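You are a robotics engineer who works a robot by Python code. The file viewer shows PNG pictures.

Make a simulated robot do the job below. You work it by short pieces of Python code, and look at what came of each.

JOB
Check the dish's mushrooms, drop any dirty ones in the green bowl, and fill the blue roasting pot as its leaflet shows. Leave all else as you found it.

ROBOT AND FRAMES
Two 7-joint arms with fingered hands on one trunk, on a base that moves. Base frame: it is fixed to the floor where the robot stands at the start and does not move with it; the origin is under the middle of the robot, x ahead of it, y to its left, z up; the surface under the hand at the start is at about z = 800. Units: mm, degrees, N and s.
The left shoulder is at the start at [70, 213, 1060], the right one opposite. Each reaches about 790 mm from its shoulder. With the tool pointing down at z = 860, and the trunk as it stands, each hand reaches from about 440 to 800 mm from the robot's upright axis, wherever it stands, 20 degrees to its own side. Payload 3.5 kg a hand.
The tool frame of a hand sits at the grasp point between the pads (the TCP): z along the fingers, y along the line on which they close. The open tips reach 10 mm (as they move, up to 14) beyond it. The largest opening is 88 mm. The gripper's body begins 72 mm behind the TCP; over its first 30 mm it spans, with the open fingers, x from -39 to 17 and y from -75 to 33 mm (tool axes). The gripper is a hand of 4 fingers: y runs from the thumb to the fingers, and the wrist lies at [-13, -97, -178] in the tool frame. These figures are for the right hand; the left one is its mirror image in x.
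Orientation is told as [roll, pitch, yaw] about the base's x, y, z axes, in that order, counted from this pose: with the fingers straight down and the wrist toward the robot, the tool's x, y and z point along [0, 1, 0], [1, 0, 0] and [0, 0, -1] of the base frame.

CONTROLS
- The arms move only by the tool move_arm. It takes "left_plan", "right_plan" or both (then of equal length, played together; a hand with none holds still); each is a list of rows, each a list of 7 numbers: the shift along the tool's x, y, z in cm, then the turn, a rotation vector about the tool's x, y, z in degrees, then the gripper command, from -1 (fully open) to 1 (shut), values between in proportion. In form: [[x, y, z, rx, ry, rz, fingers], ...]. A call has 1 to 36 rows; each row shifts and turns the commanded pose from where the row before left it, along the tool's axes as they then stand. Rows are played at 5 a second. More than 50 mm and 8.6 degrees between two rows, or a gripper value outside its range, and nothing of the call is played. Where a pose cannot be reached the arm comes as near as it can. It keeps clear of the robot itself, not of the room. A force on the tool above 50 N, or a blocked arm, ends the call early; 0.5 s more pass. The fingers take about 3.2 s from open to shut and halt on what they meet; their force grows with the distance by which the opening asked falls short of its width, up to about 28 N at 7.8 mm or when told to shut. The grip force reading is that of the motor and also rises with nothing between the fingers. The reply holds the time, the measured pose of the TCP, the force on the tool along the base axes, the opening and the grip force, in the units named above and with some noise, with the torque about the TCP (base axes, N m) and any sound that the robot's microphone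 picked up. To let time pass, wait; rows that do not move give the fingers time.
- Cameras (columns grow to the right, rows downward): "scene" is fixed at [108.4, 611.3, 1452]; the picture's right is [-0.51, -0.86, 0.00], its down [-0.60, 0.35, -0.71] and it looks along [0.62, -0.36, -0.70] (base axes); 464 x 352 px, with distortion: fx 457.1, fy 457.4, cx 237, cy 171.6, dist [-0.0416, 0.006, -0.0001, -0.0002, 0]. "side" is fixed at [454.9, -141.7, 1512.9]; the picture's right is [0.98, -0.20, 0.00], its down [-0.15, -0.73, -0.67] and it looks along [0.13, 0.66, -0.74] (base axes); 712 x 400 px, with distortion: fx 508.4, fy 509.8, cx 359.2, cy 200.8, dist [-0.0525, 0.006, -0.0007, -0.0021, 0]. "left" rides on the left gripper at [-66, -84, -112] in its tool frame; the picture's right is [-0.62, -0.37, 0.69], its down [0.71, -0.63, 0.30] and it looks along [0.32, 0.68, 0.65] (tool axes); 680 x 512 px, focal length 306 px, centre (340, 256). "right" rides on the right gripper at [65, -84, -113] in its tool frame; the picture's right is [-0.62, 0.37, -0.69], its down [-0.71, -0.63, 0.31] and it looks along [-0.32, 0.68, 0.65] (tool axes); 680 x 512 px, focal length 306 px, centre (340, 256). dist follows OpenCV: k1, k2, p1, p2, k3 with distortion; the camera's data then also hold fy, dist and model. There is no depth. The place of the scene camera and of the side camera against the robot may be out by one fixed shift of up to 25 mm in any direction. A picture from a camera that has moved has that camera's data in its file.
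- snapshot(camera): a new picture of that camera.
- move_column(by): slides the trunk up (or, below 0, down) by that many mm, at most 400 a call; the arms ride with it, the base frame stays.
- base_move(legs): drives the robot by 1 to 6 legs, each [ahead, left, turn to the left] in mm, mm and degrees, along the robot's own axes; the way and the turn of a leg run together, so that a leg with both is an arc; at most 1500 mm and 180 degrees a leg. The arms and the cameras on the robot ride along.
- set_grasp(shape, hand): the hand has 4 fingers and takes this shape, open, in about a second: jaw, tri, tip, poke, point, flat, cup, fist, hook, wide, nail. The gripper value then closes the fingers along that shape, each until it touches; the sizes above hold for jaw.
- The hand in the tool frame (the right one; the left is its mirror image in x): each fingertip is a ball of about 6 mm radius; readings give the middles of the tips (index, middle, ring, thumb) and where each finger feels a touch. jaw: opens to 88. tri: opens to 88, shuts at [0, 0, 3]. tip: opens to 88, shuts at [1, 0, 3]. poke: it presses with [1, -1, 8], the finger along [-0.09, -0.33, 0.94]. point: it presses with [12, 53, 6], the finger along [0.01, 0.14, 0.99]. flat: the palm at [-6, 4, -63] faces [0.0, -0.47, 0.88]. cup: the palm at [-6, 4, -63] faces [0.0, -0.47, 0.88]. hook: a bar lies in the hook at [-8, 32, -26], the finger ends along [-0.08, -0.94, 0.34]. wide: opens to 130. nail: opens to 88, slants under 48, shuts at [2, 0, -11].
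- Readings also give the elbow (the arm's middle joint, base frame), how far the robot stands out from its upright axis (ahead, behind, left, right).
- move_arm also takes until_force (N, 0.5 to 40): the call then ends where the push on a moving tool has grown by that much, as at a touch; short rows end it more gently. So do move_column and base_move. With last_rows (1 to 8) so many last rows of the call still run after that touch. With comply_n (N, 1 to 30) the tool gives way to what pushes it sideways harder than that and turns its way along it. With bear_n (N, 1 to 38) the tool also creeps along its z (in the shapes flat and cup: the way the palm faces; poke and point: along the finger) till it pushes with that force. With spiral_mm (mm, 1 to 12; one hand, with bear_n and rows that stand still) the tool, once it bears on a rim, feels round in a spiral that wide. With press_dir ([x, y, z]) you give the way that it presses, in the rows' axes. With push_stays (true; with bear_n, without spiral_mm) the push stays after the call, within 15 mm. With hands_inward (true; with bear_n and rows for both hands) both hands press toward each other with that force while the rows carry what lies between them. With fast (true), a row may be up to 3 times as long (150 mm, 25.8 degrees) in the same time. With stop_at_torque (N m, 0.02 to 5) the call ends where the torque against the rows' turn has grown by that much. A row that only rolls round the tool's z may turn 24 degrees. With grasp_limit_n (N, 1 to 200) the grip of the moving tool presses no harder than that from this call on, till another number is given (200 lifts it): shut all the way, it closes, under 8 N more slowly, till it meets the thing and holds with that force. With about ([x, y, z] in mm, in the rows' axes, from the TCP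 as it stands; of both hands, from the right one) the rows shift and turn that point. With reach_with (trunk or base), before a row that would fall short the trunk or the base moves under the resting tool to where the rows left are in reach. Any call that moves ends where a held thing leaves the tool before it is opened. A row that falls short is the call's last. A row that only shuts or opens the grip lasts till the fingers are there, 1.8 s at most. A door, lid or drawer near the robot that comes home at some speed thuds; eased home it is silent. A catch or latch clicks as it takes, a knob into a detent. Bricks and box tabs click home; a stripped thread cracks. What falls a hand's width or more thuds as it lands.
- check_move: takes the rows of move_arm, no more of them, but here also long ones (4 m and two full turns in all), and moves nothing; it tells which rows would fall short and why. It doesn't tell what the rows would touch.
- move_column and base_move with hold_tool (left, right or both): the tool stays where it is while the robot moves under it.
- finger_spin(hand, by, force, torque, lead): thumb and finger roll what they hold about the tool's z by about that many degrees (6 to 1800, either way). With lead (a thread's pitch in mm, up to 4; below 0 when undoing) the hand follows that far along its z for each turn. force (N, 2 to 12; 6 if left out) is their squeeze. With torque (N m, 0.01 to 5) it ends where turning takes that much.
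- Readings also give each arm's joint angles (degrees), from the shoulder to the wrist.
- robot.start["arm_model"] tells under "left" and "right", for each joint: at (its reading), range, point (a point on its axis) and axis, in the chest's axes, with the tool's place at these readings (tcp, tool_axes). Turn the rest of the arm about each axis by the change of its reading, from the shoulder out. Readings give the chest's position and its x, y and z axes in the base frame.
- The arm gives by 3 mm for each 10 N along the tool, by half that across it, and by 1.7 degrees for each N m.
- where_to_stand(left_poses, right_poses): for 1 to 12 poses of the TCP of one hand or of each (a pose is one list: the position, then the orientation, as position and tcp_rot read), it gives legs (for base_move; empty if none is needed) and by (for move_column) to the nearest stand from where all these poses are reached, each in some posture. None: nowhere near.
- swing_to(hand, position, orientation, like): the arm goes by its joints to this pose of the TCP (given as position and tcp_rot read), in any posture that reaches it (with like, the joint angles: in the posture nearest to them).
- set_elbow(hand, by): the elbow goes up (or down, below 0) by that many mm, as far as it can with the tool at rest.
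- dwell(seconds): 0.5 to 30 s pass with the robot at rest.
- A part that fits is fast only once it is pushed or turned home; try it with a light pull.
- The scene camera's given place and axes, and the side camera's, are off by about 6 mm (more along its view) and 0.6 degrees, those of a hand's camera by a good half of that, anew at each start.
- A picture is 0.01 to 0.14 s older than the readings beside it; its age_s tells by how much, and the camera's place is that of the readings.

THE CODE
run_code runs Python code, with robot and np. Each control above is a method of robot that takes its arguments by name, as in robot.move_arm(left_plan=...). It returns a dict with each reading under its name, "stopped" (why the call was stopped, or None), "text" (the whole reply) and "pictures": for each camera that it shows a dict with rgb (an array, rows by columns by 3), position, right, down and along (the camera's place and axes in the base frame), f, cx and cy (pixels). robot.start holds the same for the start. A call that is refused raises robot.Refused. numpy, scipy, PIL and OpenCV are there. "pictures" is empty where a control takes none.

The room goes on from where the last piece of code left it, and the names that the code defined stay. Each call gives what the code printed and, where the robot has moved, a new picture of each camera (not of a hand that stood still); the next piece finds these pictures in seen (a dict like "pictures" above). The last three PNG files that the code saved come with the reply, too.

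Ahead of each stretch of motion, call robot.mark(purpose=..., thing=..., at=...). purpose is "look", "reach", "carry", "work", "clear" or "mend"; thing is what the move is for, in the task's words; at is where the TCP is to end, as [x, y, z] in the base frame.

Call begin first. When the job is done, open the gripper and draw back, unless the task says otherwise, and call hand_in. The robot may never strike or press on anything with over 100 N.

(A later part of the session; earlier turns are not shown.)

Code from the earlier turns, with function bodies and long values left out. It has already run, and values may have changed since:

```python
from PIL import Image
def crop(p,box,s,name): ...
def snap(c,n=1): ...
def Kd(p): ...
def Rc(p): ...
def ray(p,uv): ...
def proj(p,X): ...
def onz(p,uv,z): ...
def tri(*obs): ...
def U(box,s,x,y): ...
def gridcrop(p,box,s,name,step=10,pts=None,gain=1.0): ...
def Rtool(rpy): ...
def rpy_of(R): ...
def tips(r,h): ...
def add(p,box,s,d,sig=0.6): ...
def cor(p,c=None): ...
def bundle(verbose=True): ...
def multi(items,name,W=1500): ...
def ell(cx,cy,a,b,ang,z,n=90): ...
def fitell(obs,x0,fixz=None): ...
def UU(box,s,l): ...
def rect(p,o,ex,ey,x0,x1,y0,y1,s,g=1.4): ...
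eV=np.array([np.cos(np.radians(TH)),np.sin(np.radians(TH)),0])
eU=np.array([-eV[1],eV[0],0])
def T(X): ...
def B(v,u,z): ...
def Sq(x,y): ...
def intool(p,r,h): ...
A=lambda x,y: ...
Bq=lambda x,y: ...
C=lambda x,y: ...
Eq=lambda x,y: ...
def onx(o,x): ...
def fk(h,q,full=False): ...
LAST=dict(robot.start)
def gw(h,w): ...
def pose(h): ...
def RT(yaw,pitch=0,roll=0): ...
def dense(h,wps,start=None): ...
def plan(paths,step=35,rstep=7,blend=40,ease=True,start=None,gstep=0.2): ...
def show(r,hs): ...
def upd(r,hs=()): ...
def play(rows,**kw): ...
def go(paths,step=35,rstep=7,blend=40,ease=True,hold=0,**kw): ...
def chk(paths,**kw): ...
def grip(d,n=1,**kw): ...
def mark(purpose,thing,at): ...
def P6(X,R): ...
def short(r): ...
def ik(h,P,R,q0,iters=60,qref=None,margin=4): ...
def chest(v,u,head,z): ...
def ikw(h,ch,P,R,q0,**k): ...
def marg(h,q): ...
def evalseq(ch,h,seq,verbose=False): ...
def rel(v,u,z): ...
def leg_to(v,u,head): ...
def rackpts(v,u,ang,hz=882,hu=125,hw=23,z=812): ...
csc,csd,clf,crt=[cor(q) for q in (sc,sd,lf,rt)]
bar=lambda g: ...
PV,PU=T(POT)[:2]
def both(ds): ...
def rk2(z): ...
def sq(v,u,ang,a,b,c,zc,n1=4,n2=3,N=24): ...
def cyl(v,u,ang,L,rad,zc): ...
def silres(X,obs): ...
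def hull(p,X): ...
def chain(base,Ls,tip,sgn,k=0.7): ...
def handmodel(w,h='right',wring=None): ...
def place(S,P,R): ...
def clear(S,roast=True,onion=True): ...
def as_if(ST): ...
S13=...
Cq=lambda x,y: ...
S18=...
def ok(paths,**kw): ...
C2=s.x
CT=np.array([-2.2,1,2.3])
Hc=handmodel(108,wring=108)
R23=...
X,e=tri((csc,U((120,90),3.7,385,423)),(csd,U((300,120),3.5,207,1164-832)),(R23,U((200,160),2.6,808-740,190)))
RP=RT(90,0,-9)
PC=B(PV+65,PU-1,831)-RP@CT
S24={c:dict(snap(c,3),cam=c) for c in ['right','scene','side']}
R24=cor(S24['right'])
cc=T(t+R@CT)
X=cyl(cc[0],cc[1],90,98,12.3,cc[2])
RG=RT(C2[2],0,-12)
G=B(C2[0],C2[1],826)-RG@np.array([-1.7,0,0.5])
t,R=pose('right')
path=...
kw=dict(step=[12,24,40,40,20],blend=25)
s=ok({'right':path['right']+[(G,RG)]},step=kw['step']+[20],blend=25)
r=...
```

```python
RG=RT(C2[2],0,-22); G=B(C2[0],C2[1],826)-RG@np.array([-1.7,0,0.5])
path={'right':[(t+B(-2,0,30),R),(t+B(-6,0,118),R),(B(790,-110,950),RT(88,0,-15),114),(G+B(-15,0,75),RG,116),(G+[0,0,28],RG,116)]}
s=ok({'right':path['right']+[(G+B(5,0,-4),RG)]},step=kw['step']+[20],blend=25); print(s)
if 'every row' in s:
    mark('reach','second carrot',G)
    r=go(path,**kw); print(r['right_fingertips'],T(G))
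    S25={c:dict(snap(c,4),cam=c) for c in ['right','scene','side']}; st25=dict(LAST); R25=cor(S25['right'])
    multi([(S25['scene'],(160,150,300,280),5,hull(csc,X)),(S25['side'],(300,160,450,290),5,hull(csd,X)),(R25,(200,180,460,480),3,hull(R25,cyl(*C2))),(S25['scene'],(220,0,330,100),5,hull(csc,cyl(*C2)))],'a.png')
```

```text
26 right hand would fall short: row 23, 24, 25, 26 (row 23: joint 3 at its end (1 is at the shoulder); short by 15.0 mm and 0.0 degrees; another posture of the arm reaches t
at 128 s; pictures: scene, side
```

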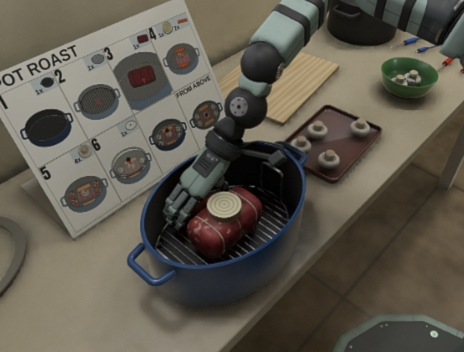

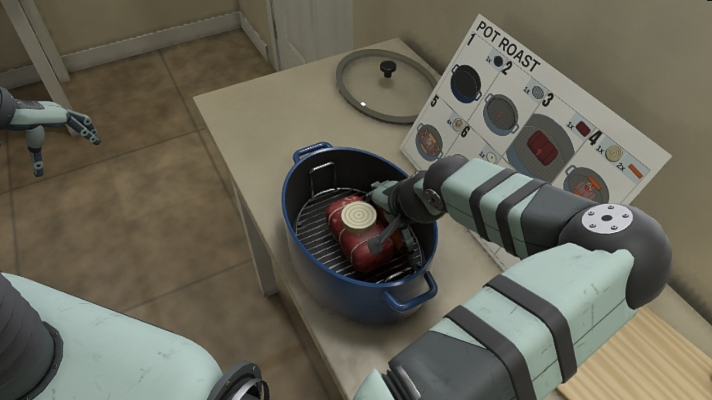

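```python
chn=(np.array(LAST['chest position']),np.array(LAST['chest axes']).T); print(chn[0])
for rol in(0,-5,-10,-15,-18,-22,-28,-35):
    RG=RT(C2[2],0,rol); G=B(C2[0],C2[1],826)-RG@np.array([-1.7,0,0.5])
    print(rol,ikw('right',chn,G,RG,[106,76,19,38,-11,-60,-116])[:2])
    for via,vr,up in[((790,-110,950),-10,(-15,0,75)),((760,-60,945),-10,(-40,10,50)),((760,-60,945),0,(-60,0,45))]:
        path={'right':[(t+B(-2,0,30),R),(t+B(-6,0,118),R),(B(*via),RT(88,0,vr),114),(G+B(*up),RG,116),(G+[0,0,28],RG,116)]}
        print('   ',via,up,ok({'right':path['right']+[(G+B(1,0,-2),RG)]},step=kw['step']+[20],blend=25)[:130])
```

```text
[ 234.6  -14.3 1111.8]
0 (array([  81.4,   67.4,   43.3,   14. ,    7. ,  -84.4, -117.5]), np.float64(31.250853307359716))
    (790, -110, 950) (-15, 0, 75) 26 right hand would fall short: row 22, 23, 24, 25 (row 22: the arm is stretched; short by 20.0 mm and 1.0 degrees; no clear postu
    (760, -60, 945) (-40, 10, 50) 26 right hand would fall short: row 23, 24, 25 (row 23: the arm is stretched; short by 17.0 mm and 0.0 degrees; no clear posture r
    (760, -60, 945) (-60, 0, 45) 26 right hand would fall short: row 23, 24, 25 (row 23: the arm is stretched; short by 17.0 mm and 0.0 degrees; no clear posture r
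-5 (array([  81.2,   67.3,   45.7,   14. ,   12.9,  -81.5, -125.9]), np.float64(21.299131419117533))
    (790, -110, 950) (-15, 0, 75) 26 right hand would fall short: row 22, 23, 24, 25 (row 22: the arm is stretched; short by 5.0 mm and 0.0 degrees; no clear postur
    (760, -60, 945) (-40, 10, 50) 26 right hand would fall short: row 24, 25 (row 24: the arm is stretched; short by 18.0 mm and 0.0 degrees; no clear posture reach
    (760, -60, 945) (-60, 0, 45) 26 right hand would fall short: row 24, 25, 26 (row 24: the arm is stretched; short by 17.0 mm and 0.0 degrees; no clear posture r
-10 (array([  78. ,   68.4,   50.1,   14. ,    6.9,  -78.9, -124.2]), np.float64(9.567636980330741))
    (790, -110, 950) (-15, 0, 75) 26 right hand would fall short: row 24, 25, 26 (row 24: the arm is stretched; short by 6.0 mm and 0.0 degrees; the last pose is in
    (760, -60, 945) (-40, 10, 50) 26 right hand would fall short: row 25 (row 25: the arm is stretched; short by 17.0 mm and 0.0 degrees; the last pose is in reach 
    (760, -60, 945) (-60, 0, 45) 26 right hand would fall short: row 25, 26 (row 25: the arm is stretched; short by 17.0 mm and 0.0 degrees; the last pose is in re
-15 (array([  84.2,   73.7,   41.4,   24.6,   -9.2,  -70. , -114. ]), np.float64(7.122459968594323e-13))
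    (790, -110, 950) (-15, 0, 75) 26 every row is in reach
    (760, -60, 945) (-40, 10, 50) 26 every row is in reach
    (760, -60, 945) (-60, 0, 45) 26 right hand would fall short: row 23, 24, 25, 26 (row 23: joint 3 at its end (1 is at the shoulder); short by 18.0 mm and 0.0 de
-18 (array([  93.5,   76.3,   28.4,   31.6,  -19.3,  -63.4, -108. ]), np.float64(2.0495186137532011e-13))
    (790, -110, 950) (-15, 0, 75) 26 every row is in reach
    (760, -60, 945) (-40, 10, 50) 26 every row is in reach
    (760, -60, 945) (-60, 0, 45) 26 right hand would fall short: row 23, 24, 25, 26 (row 23: joint 3 at its end (1 is at the shoulder); short by 10.0 mm and 0.0 de
-22 (array([ 104.9,   77.5,   12. ,   37.7,  -28.5,  -55.6, -104. ]), np.float64(3.314512409159136e-13))
    (790, -110, 950) (-15, 0, 75) 26 every row is in reach
    (760, -60, 945) (-40, 10, 50) 26 right hand would fall short: row 24, 25, 26 (row 24: joint 3 at its end (1 is at the shoulder); short by 19.0 mm and 0.0 degree
    (760, -60, 945) (-60, 0, 45) 26 every row is in reach
-28 (array([ 116.4,   76.9,   -8.1,   43.7,  -40. ,  -44.1, -100.3]), np.float64(3.410605131648481e-13))
    (790, -110, 950) (-15, 0, 75) 26 right hand would fall short: row 24, 25 (row 24: joint 3 at its end (1 is at the shoulder); short by 6.0 mm and 0.0 degrees; an
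    (760, -60, 945) (-40, 10, 50) 26 every row is in reach
    (760, -60, 945) (-60, 0, 45) 26 every row is in reach
-35 (array([121.8,  74.7, -23.2,  49.1, -49.7, -30.4, -99.7]), np.float64(2.7847474288855413e-13))
    (790, -110, 950) (-15, 0, 75) 26 every row is in reach
    (760, -60, 945) (-40, 10, 50) 26 every row is in reach
    (760, -60, 945) (-60, 0, 45) 26 every row is in reach
at 128 s; pictures: scene, side
```

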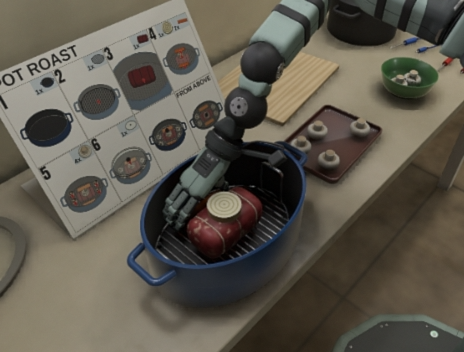

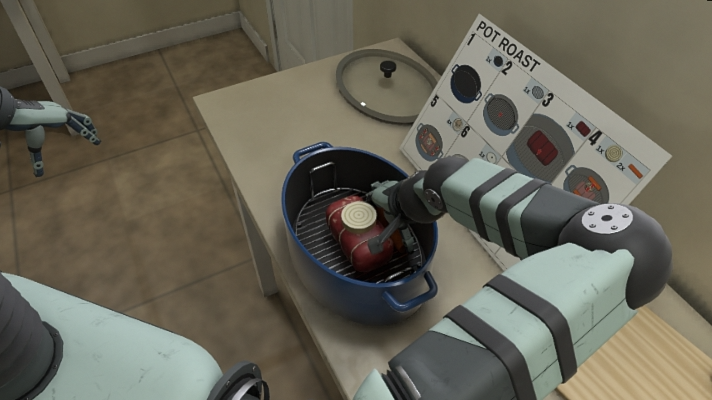

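```python
RG=RT(C2[2],0,-28); G=B(C2[0],C2[1],826)-RG@np.array([-1.7,0,0.5])
path={'right':[(t+B(-2,0,30),R),(t+B(-6,0,118),R),(B(760,-60,945),RT(88,0,-15),114),(G+B(-70,50,70),RG,116)]}
kw=dict(step=[12,24,40,40],blend=25)
s=ok(path,**kw); print(s)
if 'every row' in s:
    mark('reach','second carrot',G)
    r=go(path,**kw); print(T(r['right_elbow']),T(G))
    S25={c:dict(snap(c,4),cam=c) for c in ['right','scene','side']}; st25=dict(LAST); R25=cor(S25['right'])
    multi([(S25['scene'],(160,150,300,280),5,hull(csc,X)),(S25['side'],(300,160,450,290),5,hull(csd,X)),(S25['scene'],(220,0,400,100),5,hull(csc,cyl(*C2)))],'a.png')
    path={'right':[(G+B(-8,0,35),RG,116),(G+[0,0,22],RG,116)]}
    print(ok({'right':path['right']+[(G-[0,0,2],RG)]},step=[25,15,10],blend=20))
```

```text
21 every row is in reach
stopped: None t 132.8
right vuz [ 911.1 -278.8  896.2] rpy [-28.    0.   86.7] w 116.7 gf 0.1 F [-0.8  0.6 -0.4] tq [0.0, -0.01, 0.01] q [127.9, 106.5, 69.1, 81.4, 66.9, -13.9, -165.1]
  right joints allow a turn about the tool's z of : [150.0, -10.0]
[ 582.9 -436.9 1070.5] [ 982.9 -328.7  825.6]
8 every row is in reach
at 133 s; pictures: scene, right, side, a.png
```

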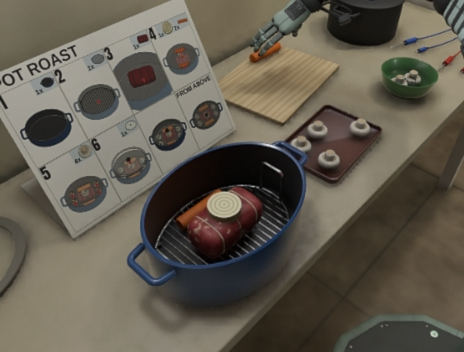

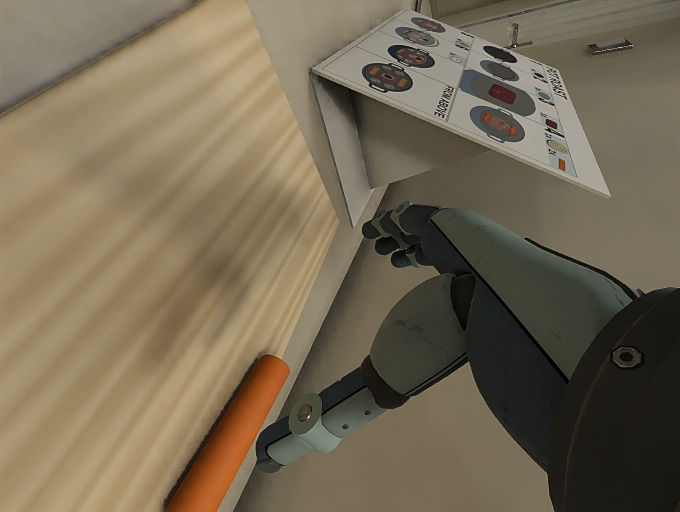

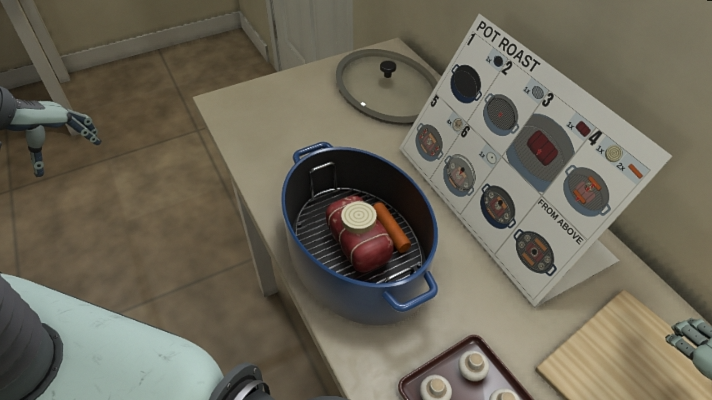

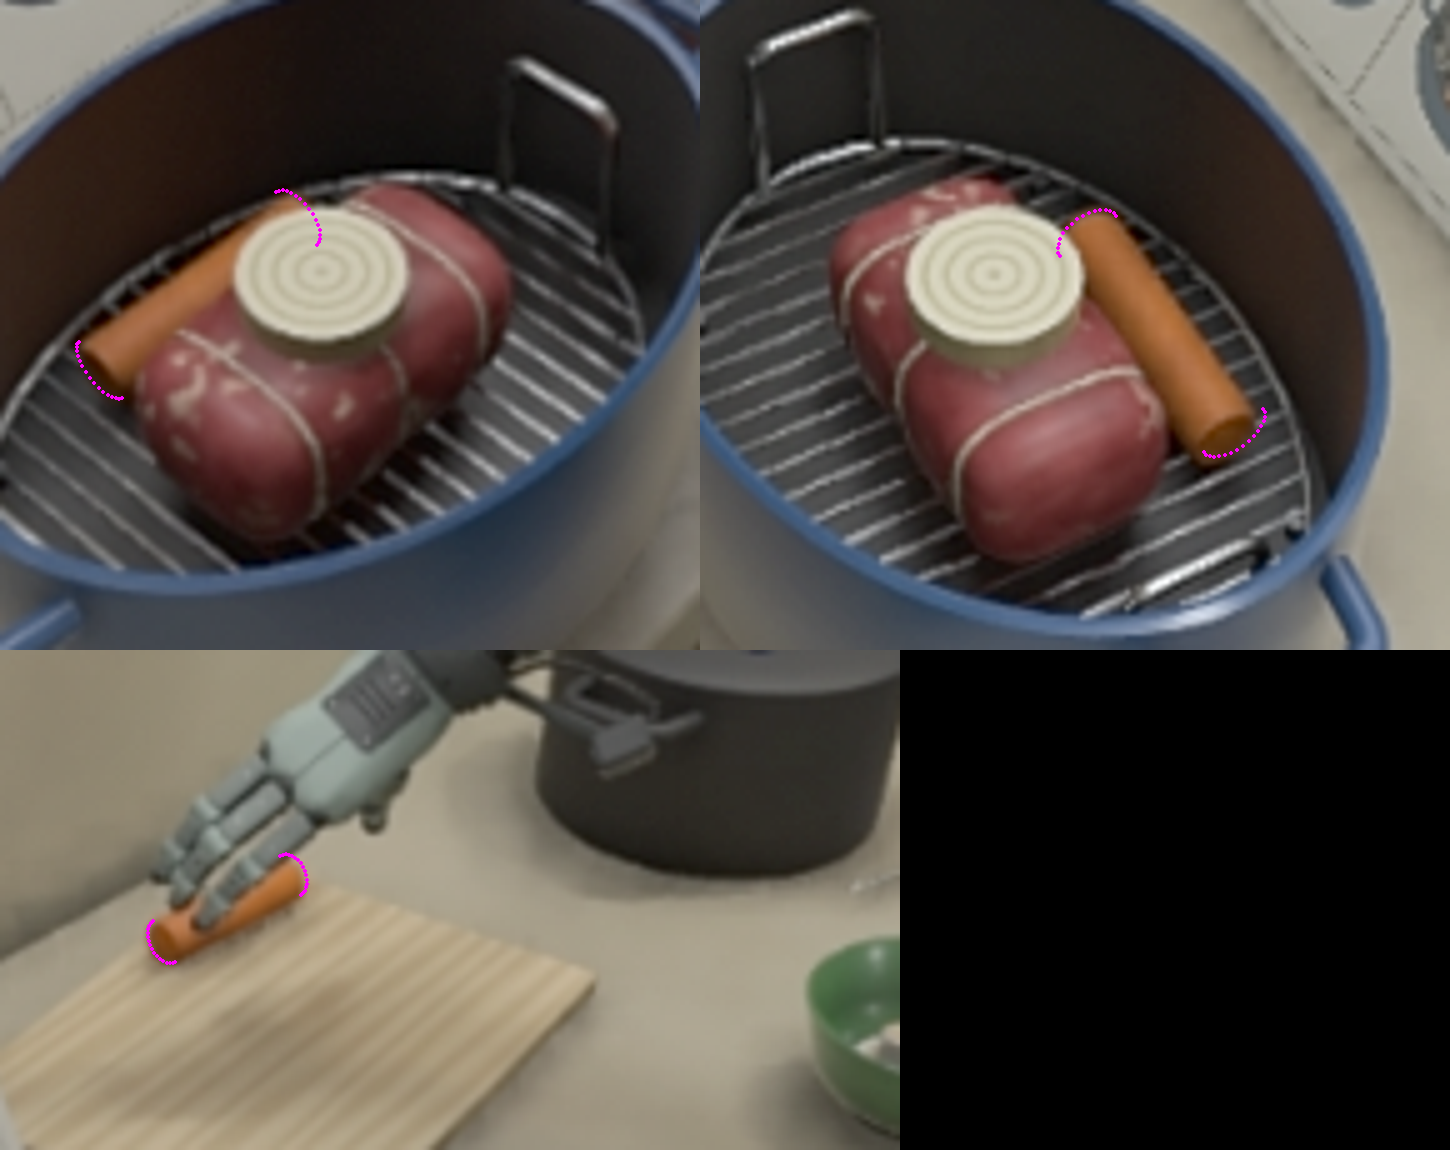

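```python
for rol in(-18,-21,-24):
    R_=RT(C2[2],0,rol); G_=B(C2[0],C2[1],826)-R_@np.array([-1.7,0,0.5])
    s=ok({'right':[(G_+B(-8,0,35),R_,116),(G_+[0,0,22],R_,116),(G_-[0,0,2],R_)]},step=[25,15,10],blend=20); print(rol,s)
    if rol==-21 and 'every row' in s: RG,G=R_,G_
r=go({'right':[(G+B(-8,0,35),RG,116),(G+[0,0,22],RG,116)]},step=[25,15],blend=20); print(T(r['right_elbow']),T(G))
S26={c:dict(snap(c,4),cam=c) for c in ['right','scene']}; st26=dict(LAST); R26=cor(S26['right'])
multi([(R26,(200,180,460,480),3,hull(R26,cyl(*C2))),(S26['scene'],(220,0,330,100),6,np.r_[hull(csc,cyl(*C2)),proj(csc,tips(r,'right'))]))],'a.png')
print(ok({'right':[(G-[0,0,1],RG)]},step=8))
```

```text
Traceback (most recent call last):
  File "code57", line 8
    multi([(R26,(200,180,460,480),3,hull(R26,cyl(*C2))),(S26['scene'],(220,0,330,100),6,np.r_[hull(csc,cyl(*C2)),proj(csc,tips(r,'right'))]))],'a.png')
                                                                                                                                            ^
SyntaxError: closing parenthesis ')' does not match opening parenthesis '['
at 133 s; pictures: none, as the robot has not moved
```

```python
for rol in(-18,-21,-24):
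    R_=RT(C2[2],0,rol); G_=B(C2[0],C2[1],826)-R_@np.array([-1.7,0,0.5])
    s=ok({'right':[(G_+B(-8,0,35),R_,116),(G_+[0,0,22],R_,116),(G_-[0,0,2],R_)]},step=[25,15,10],blend=20); print(rol,s)
    if rol==-21 and 'every row' in s: RG,G=R_,G_
r=go({'right':[(G+B(-8,0,35),RG,116),(G+[0,0,22],RG,116)]},step=[25,15],blend=20); print(T(r['right_elbow']),T(G))
S26={c:dict(snap(c,4),cam=c) for c in ['right','scene']}; st26=dict(LAST); R26=cor(S26['right'])
q=np.r_[hull(csc,cyl(*C2)),proj(csc,tips(r,'right'))]
multi([(R26,(200,180,460,480),3,hull(R26,cyl(*C2))),(S26['scene'],(220,0,330,100),6,q)],'a.png')
print(ok({'right':[(G-[0,0,1],RG)]},step=8))
```

```text
-18 8 every row is in reach
-21 8 every row is in reach
-24 8 every row is in reach
stopped: None t 134.5
right vuz [ 984.6 -328.9  846.9] rpy [-21.    0.2  87.3] w 116.7 gf 0.1 F [ 0.5 -0.1 -0.2] tq [0.02, 0.0, 0.01] q [101.6, 78.0, 49.2, 33.5, 37.7, -58.2, -157.8]
  right joints allow a turn about the tool's z of : [120.0, -20.0]
[ 671.7 -348.3 1111.3] [ 982.9 -328.7  825.9]
4 every row is in reach
at 134 s; pictures: scene, right, side, a.png
```

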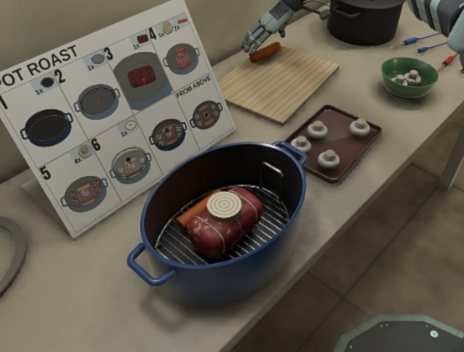

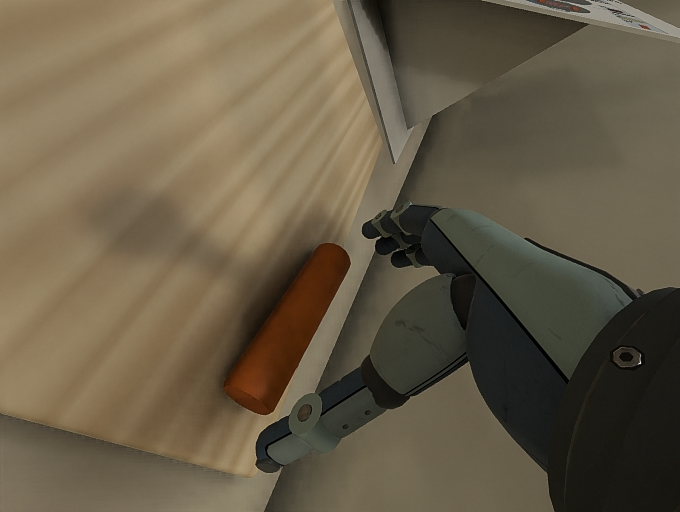

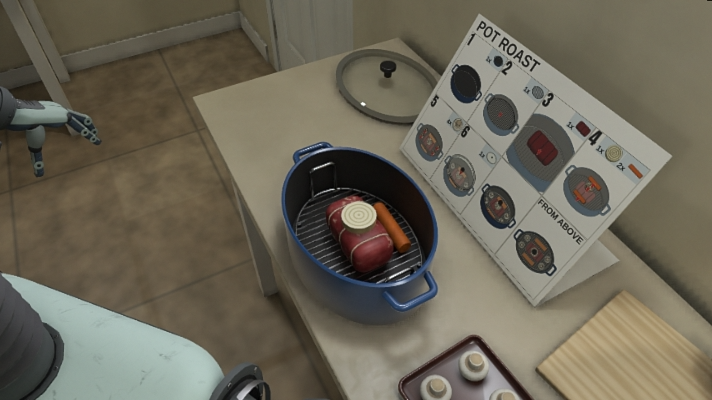

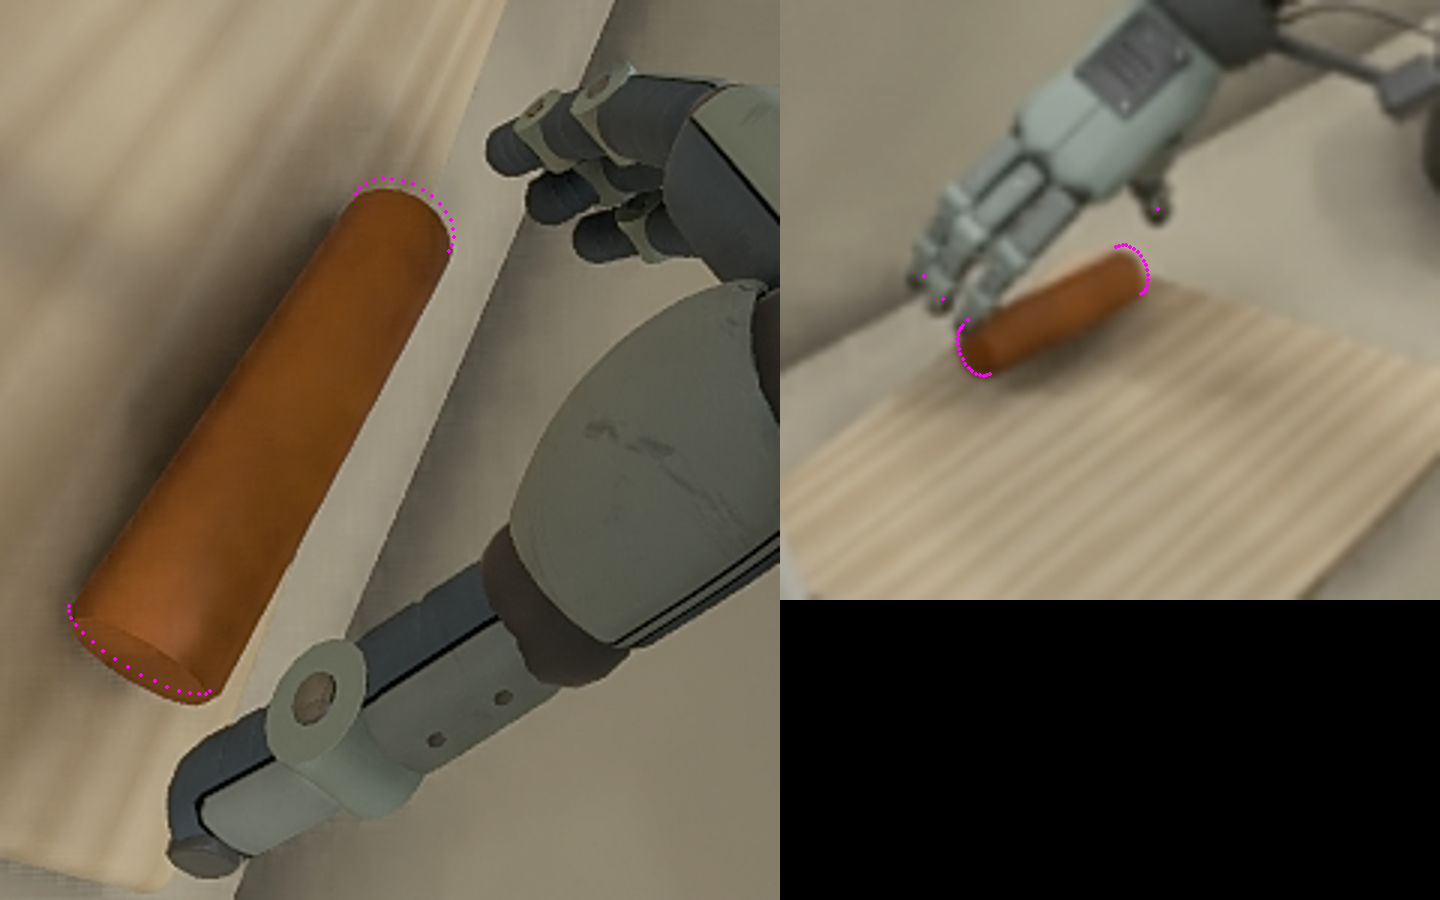

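```python
G=G+B(0,-1.5,0.3)
r=go({'right':[(G,RG,112)]},step=8); print(T(G))
assert not short(r) and np.linalg.norm(pose('right')[0]-G)<3
r=grip({'right':86},n=3,grasp_limit_n=9); print(r['right_fingertips'])
tch=r.get('right_touch')
if tch and tch[3] is not None:
    mark('carry','second carrot',B(PV-70,PU+2,833))
    t,R=pose('right')
    r=go({'right':[(t+B(-4,0,20),R)]},step=10); print(r['right_fingertips'])
S27={c:dict(snap(c,3),cam=c) for c in ['right','scene']}; R27=cor(S27['right'])
t,R=pose('right'); cc=T(t+R@CT); X=cyl(cc[0],cc[1],C2[2],98,12.3,cc[2])
multi([(R27,(200,180,460,480),2.9,hull(R27,X)),(S27['scene'],(220,0,330,100),6,hull(csc,X))],'a.png')
for dv in(-66,-68,-70):
    best=[]
    for rol in range(-12,9,2):
        R_=RT(90,0,rol); P=B(PV+dv,PU+1,831)-R_@CT; c=clear(place(Hc,P,R_)); best.append((min(c.values()),rol,c))
    print(dv,max(best,key=lambda x:x[0]))
```

```text
stopped: None t 135.8
right vuz [ 983.2 -329.   826.2] rpy [-20.9   0.1  86.7] w 113.1 gf 0.0 F [-0.4  0.2  0.2] tq [0.03, -0.04, 0.04] q [94.9, 79.6, 52.9, 36.2, 30.4, -56.7, -152.8]
  right joints allow a turn about the tool's z of : [190.0, -20.0]
[ 982.9 -330.2  826.2]
stopped: None t 137.5
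right vuz [ 980.9 -328.1  825.9] rpy [-21.   -0.2  87. ] w 92.1 gf 9.1 F [-0.5 -0.7  3.2] tq [0.11, 0.03, 0.01] q [95.3, 79.8, 52.9, 36.4, 30.7, -56.8, -153.1]
  left_mean force : [-0.06, 0.16, -0.08]
  right_mean force : [-0.31, -0.38, 1.43]
  right_touch : [[2.5, 45.6, 4.0], [-9.7, 51.3, 2.5], [-20.8, 48.3, 2.4], [0.9, -49.1, -4.8]]
  right joints allow a turn about the tool's z of : [190.0, -20.0]
[[5.7, 47.6, 4.0], [-9.3, 53.7, 1.4], [-24.8, 49.3, 0.6], [1.3, -51.8, -0.3]]
stopped: None t 138.6
right vuz [ 976.4 -328.5  845.6] rpy [-21.1   0.   86.9] w 93.3 gf 9.3 F [-0.2 -0.6  0.1] tq [0.02, -0.01, -0.01] q [105.5, 80.5, 49.1, 37.5, 41.1, -54.5, -160.2]
  right_touch : [[2.9, 48.6, 2.8], [-9.3, 51.5, 1.4], [-20.0, 48.4, 2.0], [-0.5, -47.9, -5.9]]
  right joints allow a turn about the tool's z of : [130.0, -20.0]
[[7.4, 47.7, 2.2], [-8.7, 56.3, 1.1], [-24.3, 48.5, -0.8], [-0.4, -51.8, -0.1]]
-66 (7.6, -8, {'wall': 7.6, 'handle': 68.7, 'roast': 8.3, 'onion': 17.8})
-68 (8.1, -6, {'wall': 8.1, 'handle': 68.3, 'roast': 9.2, 'onion': 16.9})
-70 (8.6, -2, {'wall': 10.7, 'handle': 65.0, 'roast': 8.6, 'onion': 13.4})
at 139 s; pictures: scene, right, side, a.png
```

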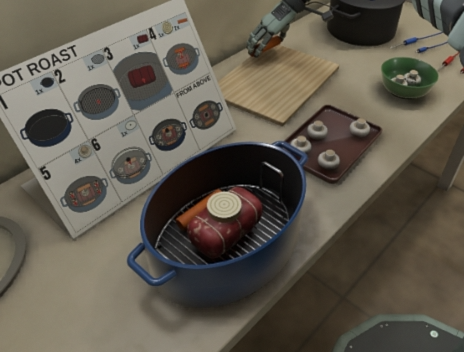

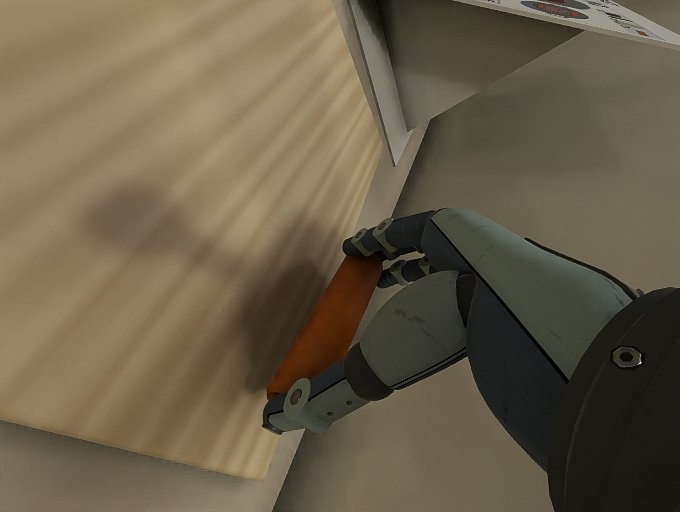

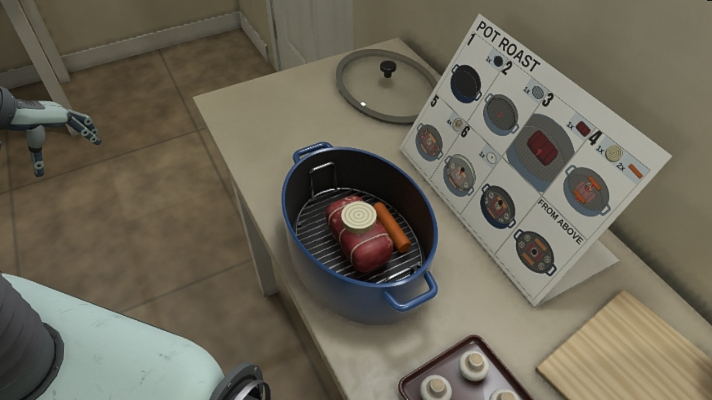

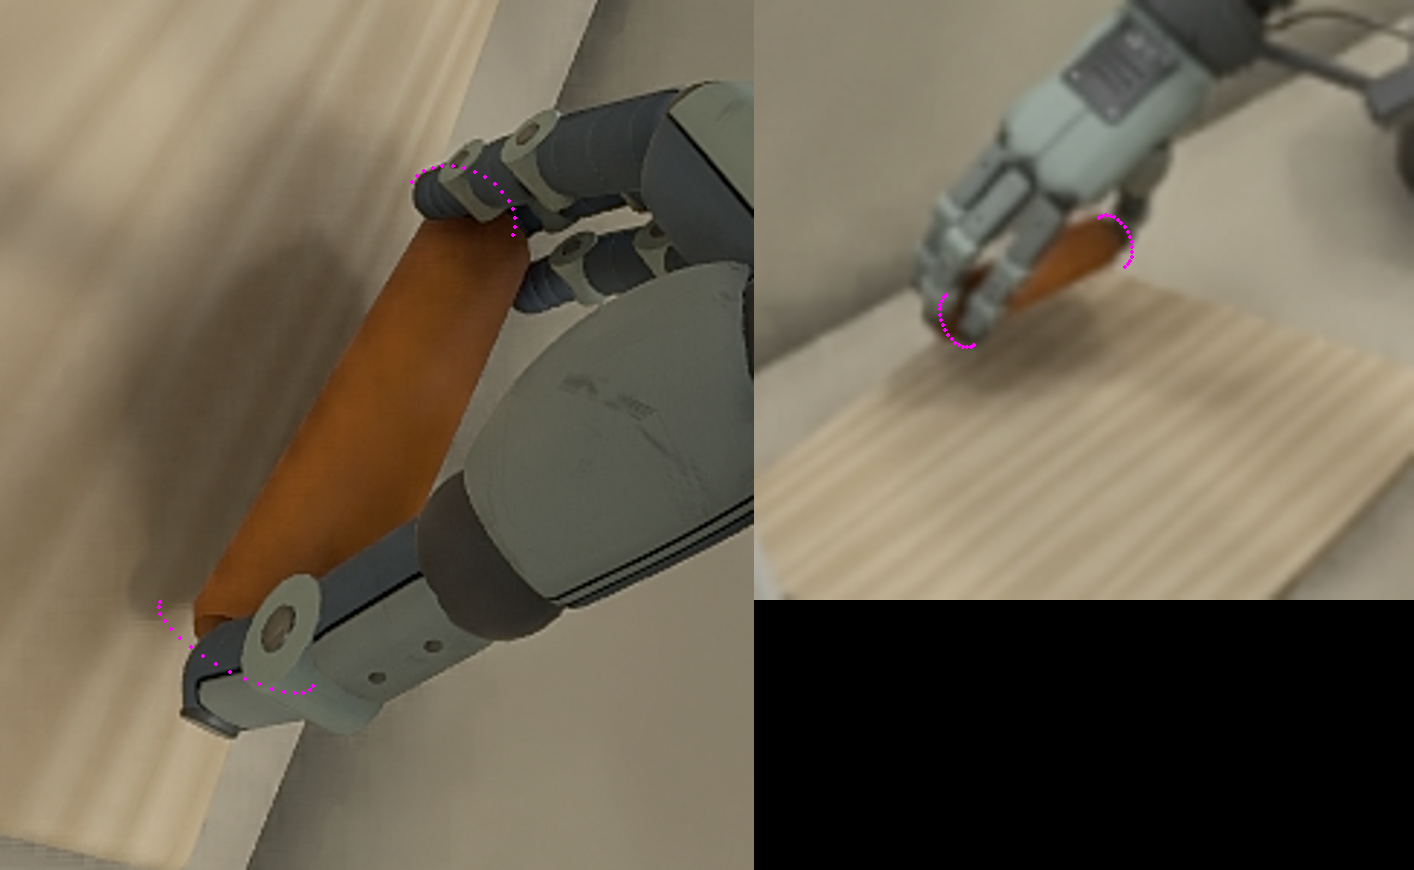

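```python
CT2=np.array([-8,1.5,2.]); best=[]
for rol in range(-12,13,2):
    R_=RT(90,0,rol); P=B(PV-66,PU+1,831)-R_@CT2; c=clear(place(Hc,P,R_)); best.append((min(c.values()),rol,c))
b=max(best,key=lambda x:x[0]); print(b)
RP=RT(90,0,b[1]); PC=B(PV-66,PU+1,831)-RP@CT2
t,R=pose('right')
path={'right':[(t+B(-50,35,55),R),(B(740,-60,960),RT(89,0,-10)),(PC+[0,0,130],RP),(PC+[0,0,95],RP)]}
kw=dict(step=[18,28,28,14],blend=28)
s=ok({'right':path['right']+[(PC-[0,0,5],RP)]},step=kw['step']+[30],blend=28); print(s)
if 'every row' in s:
    r=go(path,**kw)
    S28={c:dict(snap(c,3),cam=c) for c in ['right','scene','side']}; R28=cor(S28['right'])
    t,R=pose('right'); cc=T(t+R@CT2); print(cc-[PV,PU,0]); X=cyl(cc[0],cc[1],90,98,12.3,cc[2])
    multi([(S28['scene'],(150,90,350,290),3.7,hull(csc,X)),(R28,(200,160,460,480),2.6,hull(R28,X)),(S28['side'],(260,120,440,300),3.5,hull(csd,X))],'a.png')
```

```text
(8.9, -2, {'wall': 8.9, 'handle': 65.1, 'roast': 10.1, 'onion': 14.6})
33 every row is in reach
stopped: None t 145.8
right vuz [572.9 176.  931. ] rpy [-2.2 -0.3 90.1] w 88.3 gf 8.9 F [-0.3  0.9 -0.6] tq [-0.01, -0.01, 0.02] q [116.7, 36.6, 70.9, 125.5, 48.4, 10.4, -49.8]
  right_touch : [[2.3, 46.0, 3.9], [-8.7, 51.8, 3.2], [-19.8, 48.4, 2.7], [-0.2, -48.3, -6.4]]
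  right joints allow a turn about the tool's z of : [110.0, -150.0]
[-64.6   1.  929.3]
at 146 s; pictures: scene, right, side, a.png
```

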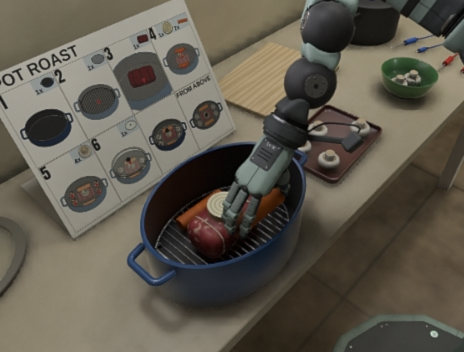

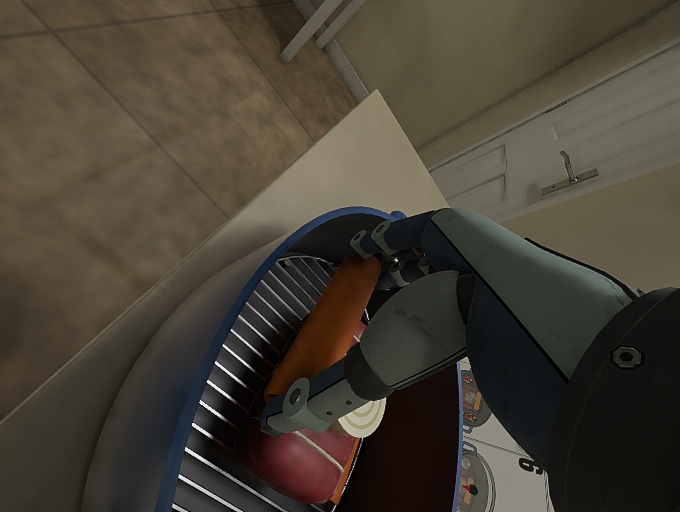

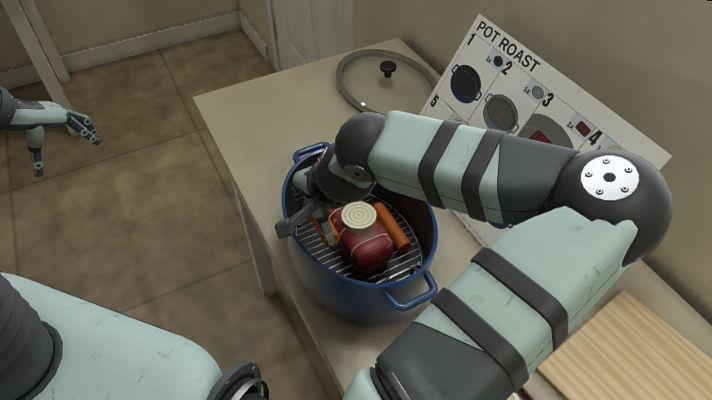

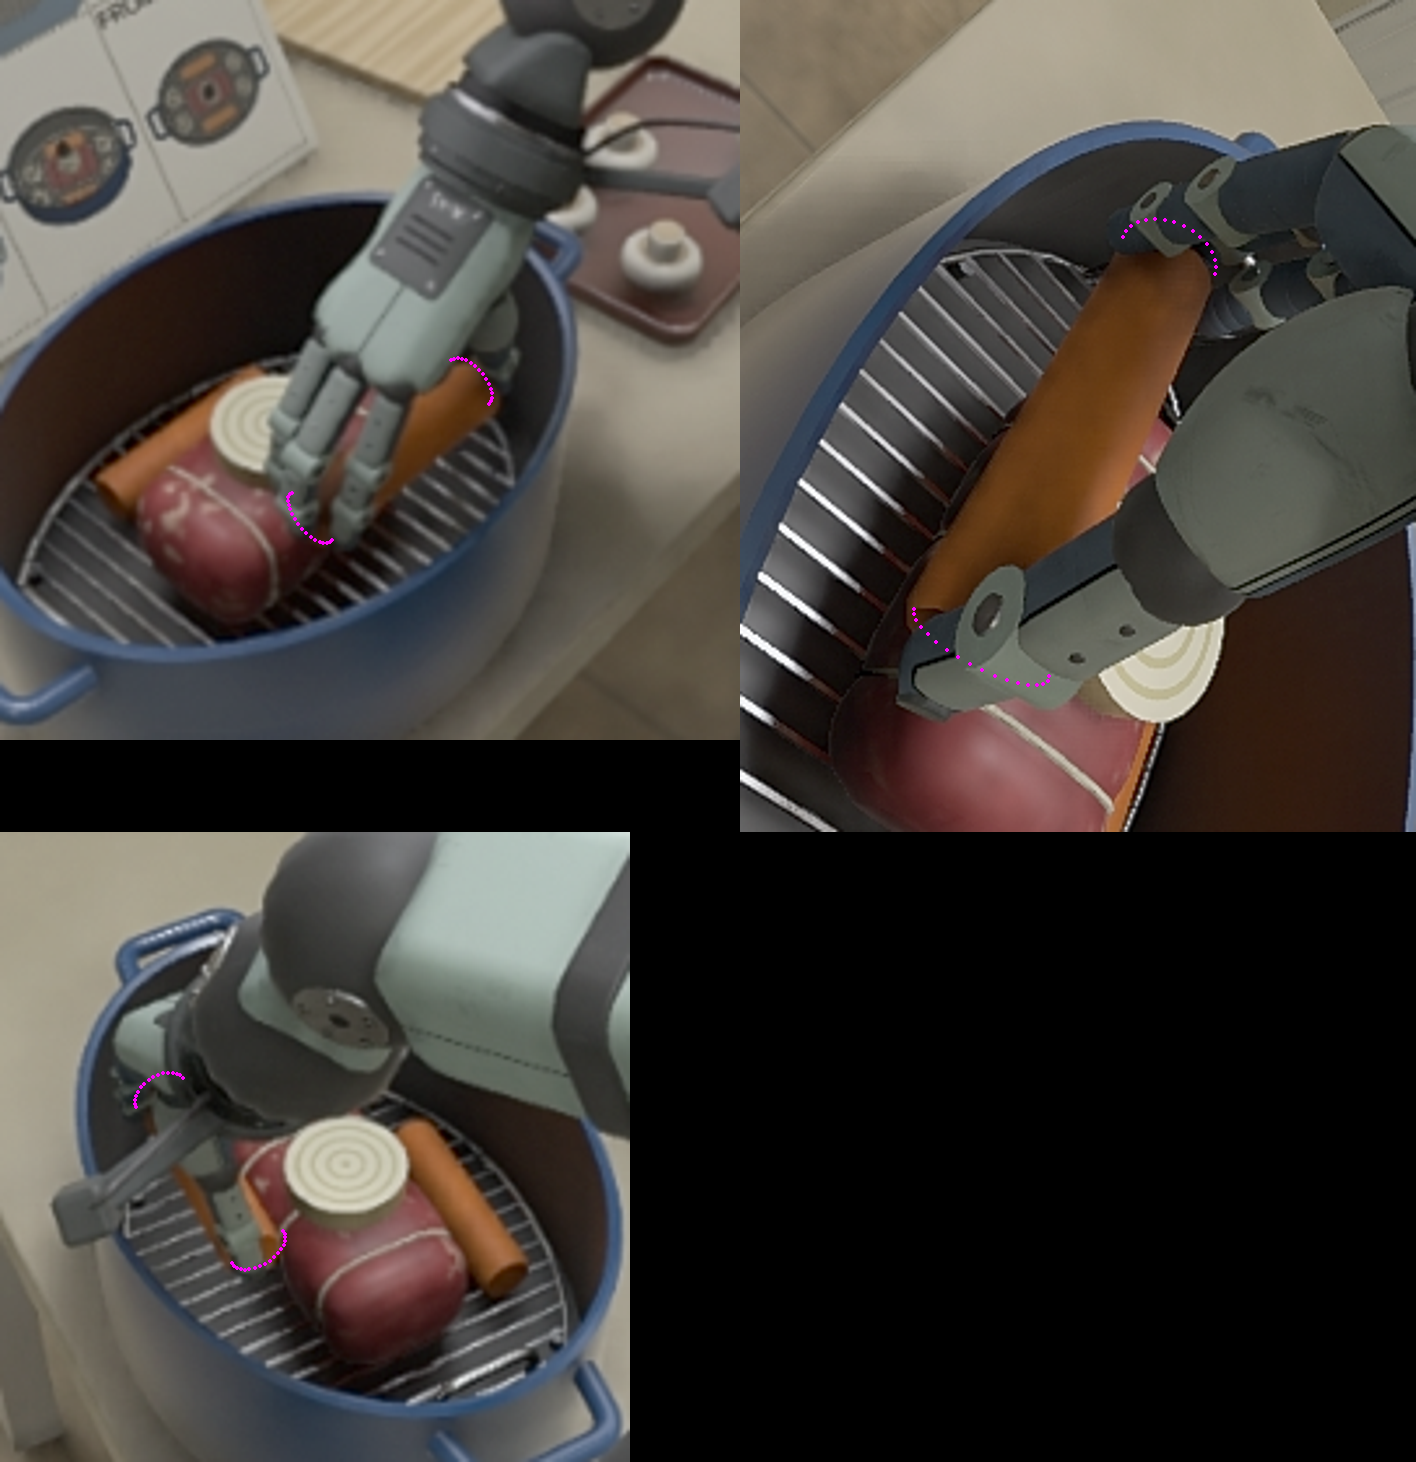

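```python
r=go({'right':[(PC+[0,0,8],RP),(PC+[0,0,-5],RP)]},step=[5,2.5],until_force=2.5,ease=False,blend=0)
t,R=pose('right'); cc=T(t+R@CT2); print(cc-[PV,PU,0]); X=cyl(cc[0],cc[1],90,98,12.3,cc[2])
if cc[2]<835:
    mark('clear','second carrot',t+[0,0,115])
    r=grip({'right':110})
S29={c:dict(snap(c,3),cam=c) for c in ['right','scene','side']}; R29=cor(S29['right'])
multi([(S29['scene'],(150,130,330,310),4,hull(csc,X),1.8),(S29['side'],(260,140,440,320),4,hull(csd,X),1.8)],'a.png')
```

```text
stopped: stopped in row 23 (right hand): the force on the tool changed by as much as was asked; the commanded pose now lies on the row's line, as far along as the tool got t 150.8
right vuz [570.3 175.2 838.3] rpy [-1.9  0.2 89.9] w 88.4 gf 8.6 F [ 0.1  0.7 -0.1] tq [0.02, -0.02, -0.04] q [103.3, 34.9, 64.3, 122.4, 38.9, 22.8, -59.6]
  right_touch : [[2.5, 47.3, 4.0], [-8.2, 50.2, 2.9], [-19.7, 48.7, 2.7], [0.5, -48.0, -6.0]]
  right joints allow a turn about the tool's z of : [120.0, -150.0]
  stopped in row 23 (right hand) : the force on the tool changed by as much as was asked; the commanded pose now lies on the row's line, as far along as the tool got
[-67.2   0.2 836.6]
at 151 s; pictures: scene, right, side, a.png
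```

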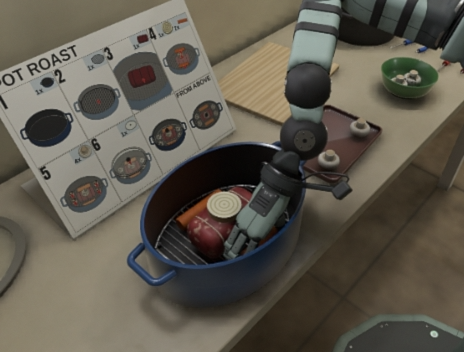

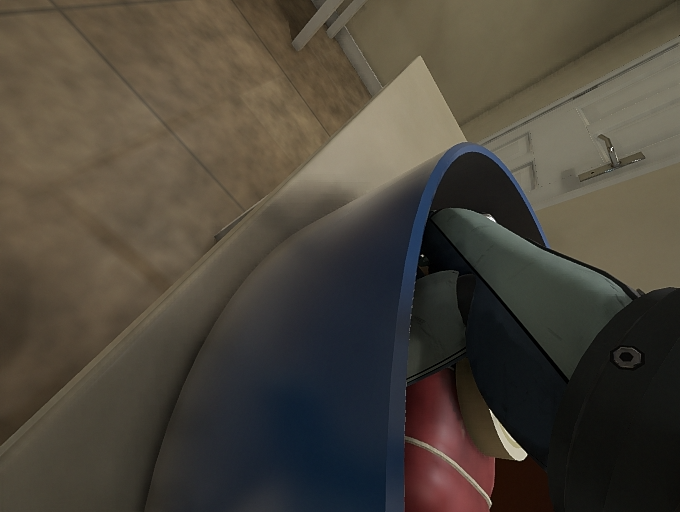

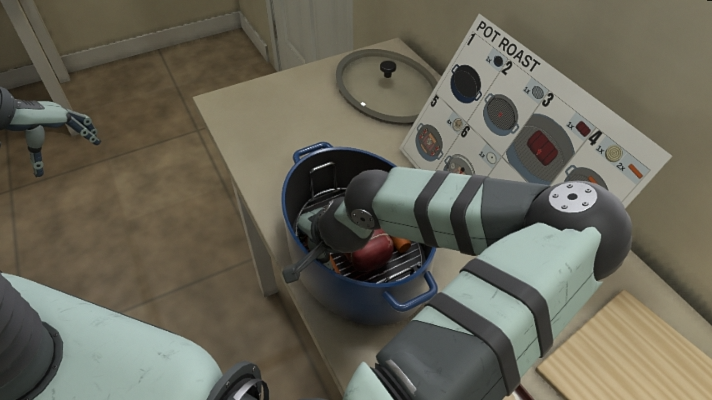

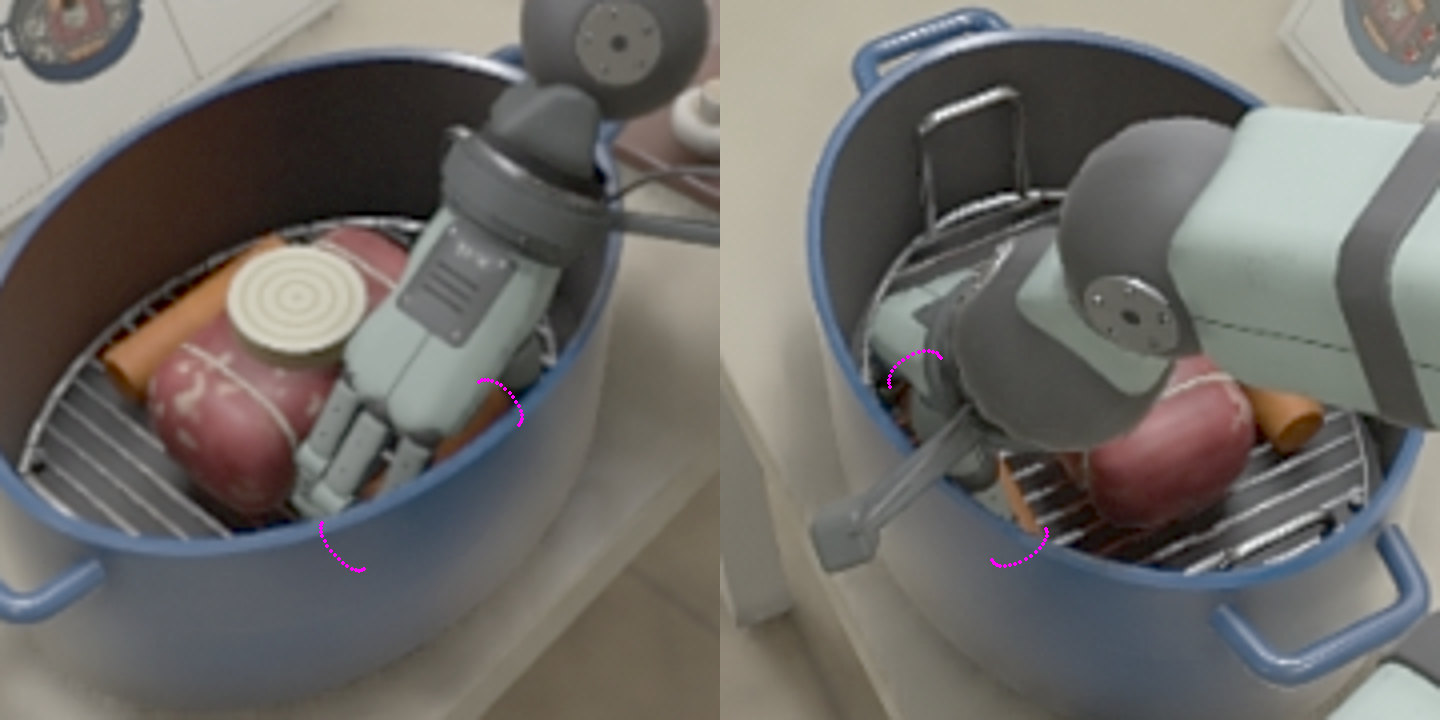

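```python
t,R=pose('right')
r=go({'right':[(t+[0,0,-3],R)]},step=1.5,ease=False,hold=3)
```

```text
stopped: None t 151.8
right vuz [570.1 175.5 835.3] rpy [-2.  -0.1 89.8] w 88.4 gf 9.5 F [ 0.2 -1.   3.7] tq [0.2, 0.0, 0.0] q [103.1, 35.0, 64.1, 122.5, 38.4, 23.4, -60.1]
  left_mean force : [0.1, -0.19, 0.05]
  right_mean force : [0.54, -0.88, 4.16]
  right_touch : [[3.0, 46.4, 4.7], [-8.8, 50.4, 1.4], [-20.5, 48.1, 2.4], [0.4, -48.2, -6.0]]
  right joints allow a turn about the tool's z of : [120.0, -150.0]
at 152 s; pictures: scene, side
```

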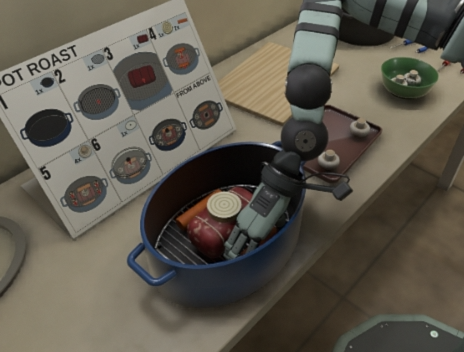

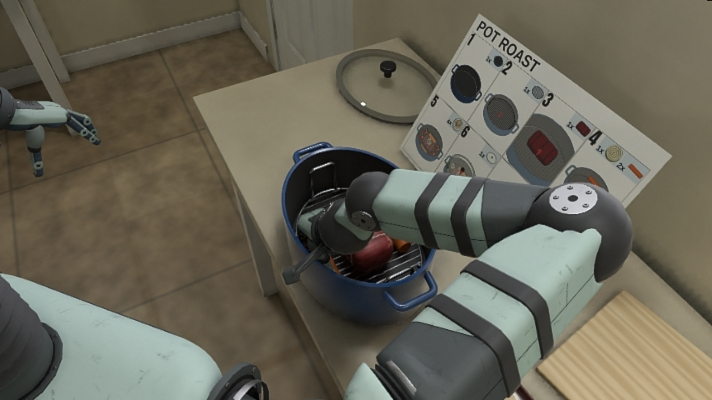

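```python
mark('clear','second carrot',pose('right')[0]+[0,0,115])
r=grip({'right':110})
from PIL import ImageDraw
ims=[]
for p in(cor(S18['right']),R23,cor(S13['side'])):
    a=rect(p,B(PV,PU,817.3),-eU,-eV,-150,150,-60,60,4.8,g=1.6); im=Image.fromarray(a); d=ImageDraw.Draw(im)
    for uu in range(-140,141,10): x=(150-uu)*4.8; d.line([x,0,x,12],fill=(255,255,0)); d.text((x-8,14),str(uu),fill=(255,255,0))
    ims.append(np.array(im))
Image.fromarray(np.concatenate(ims)).save('a.png')
```

```text
stopped: None t 154.1
right vuz [570.2 175.5 835.3] rpy [-2.  -0.1 89.8] w 111.9 gf 0.1 F [ 0.3 -0.4  0.3] tq [0.02, 0.02, 0.0] q [103.2, 35.1, 64.0, 122.6, 38.4, 23.4, -60.0]
  left_mean force : [-0.02, 0.07, 0.0]
  right_mean force : [0.1, 0.08, -0.04]
  right joints allow a turn about the tool's z of : [120.0, -150.0]
at 154 s; pictures: scene, right, side, a.png
```

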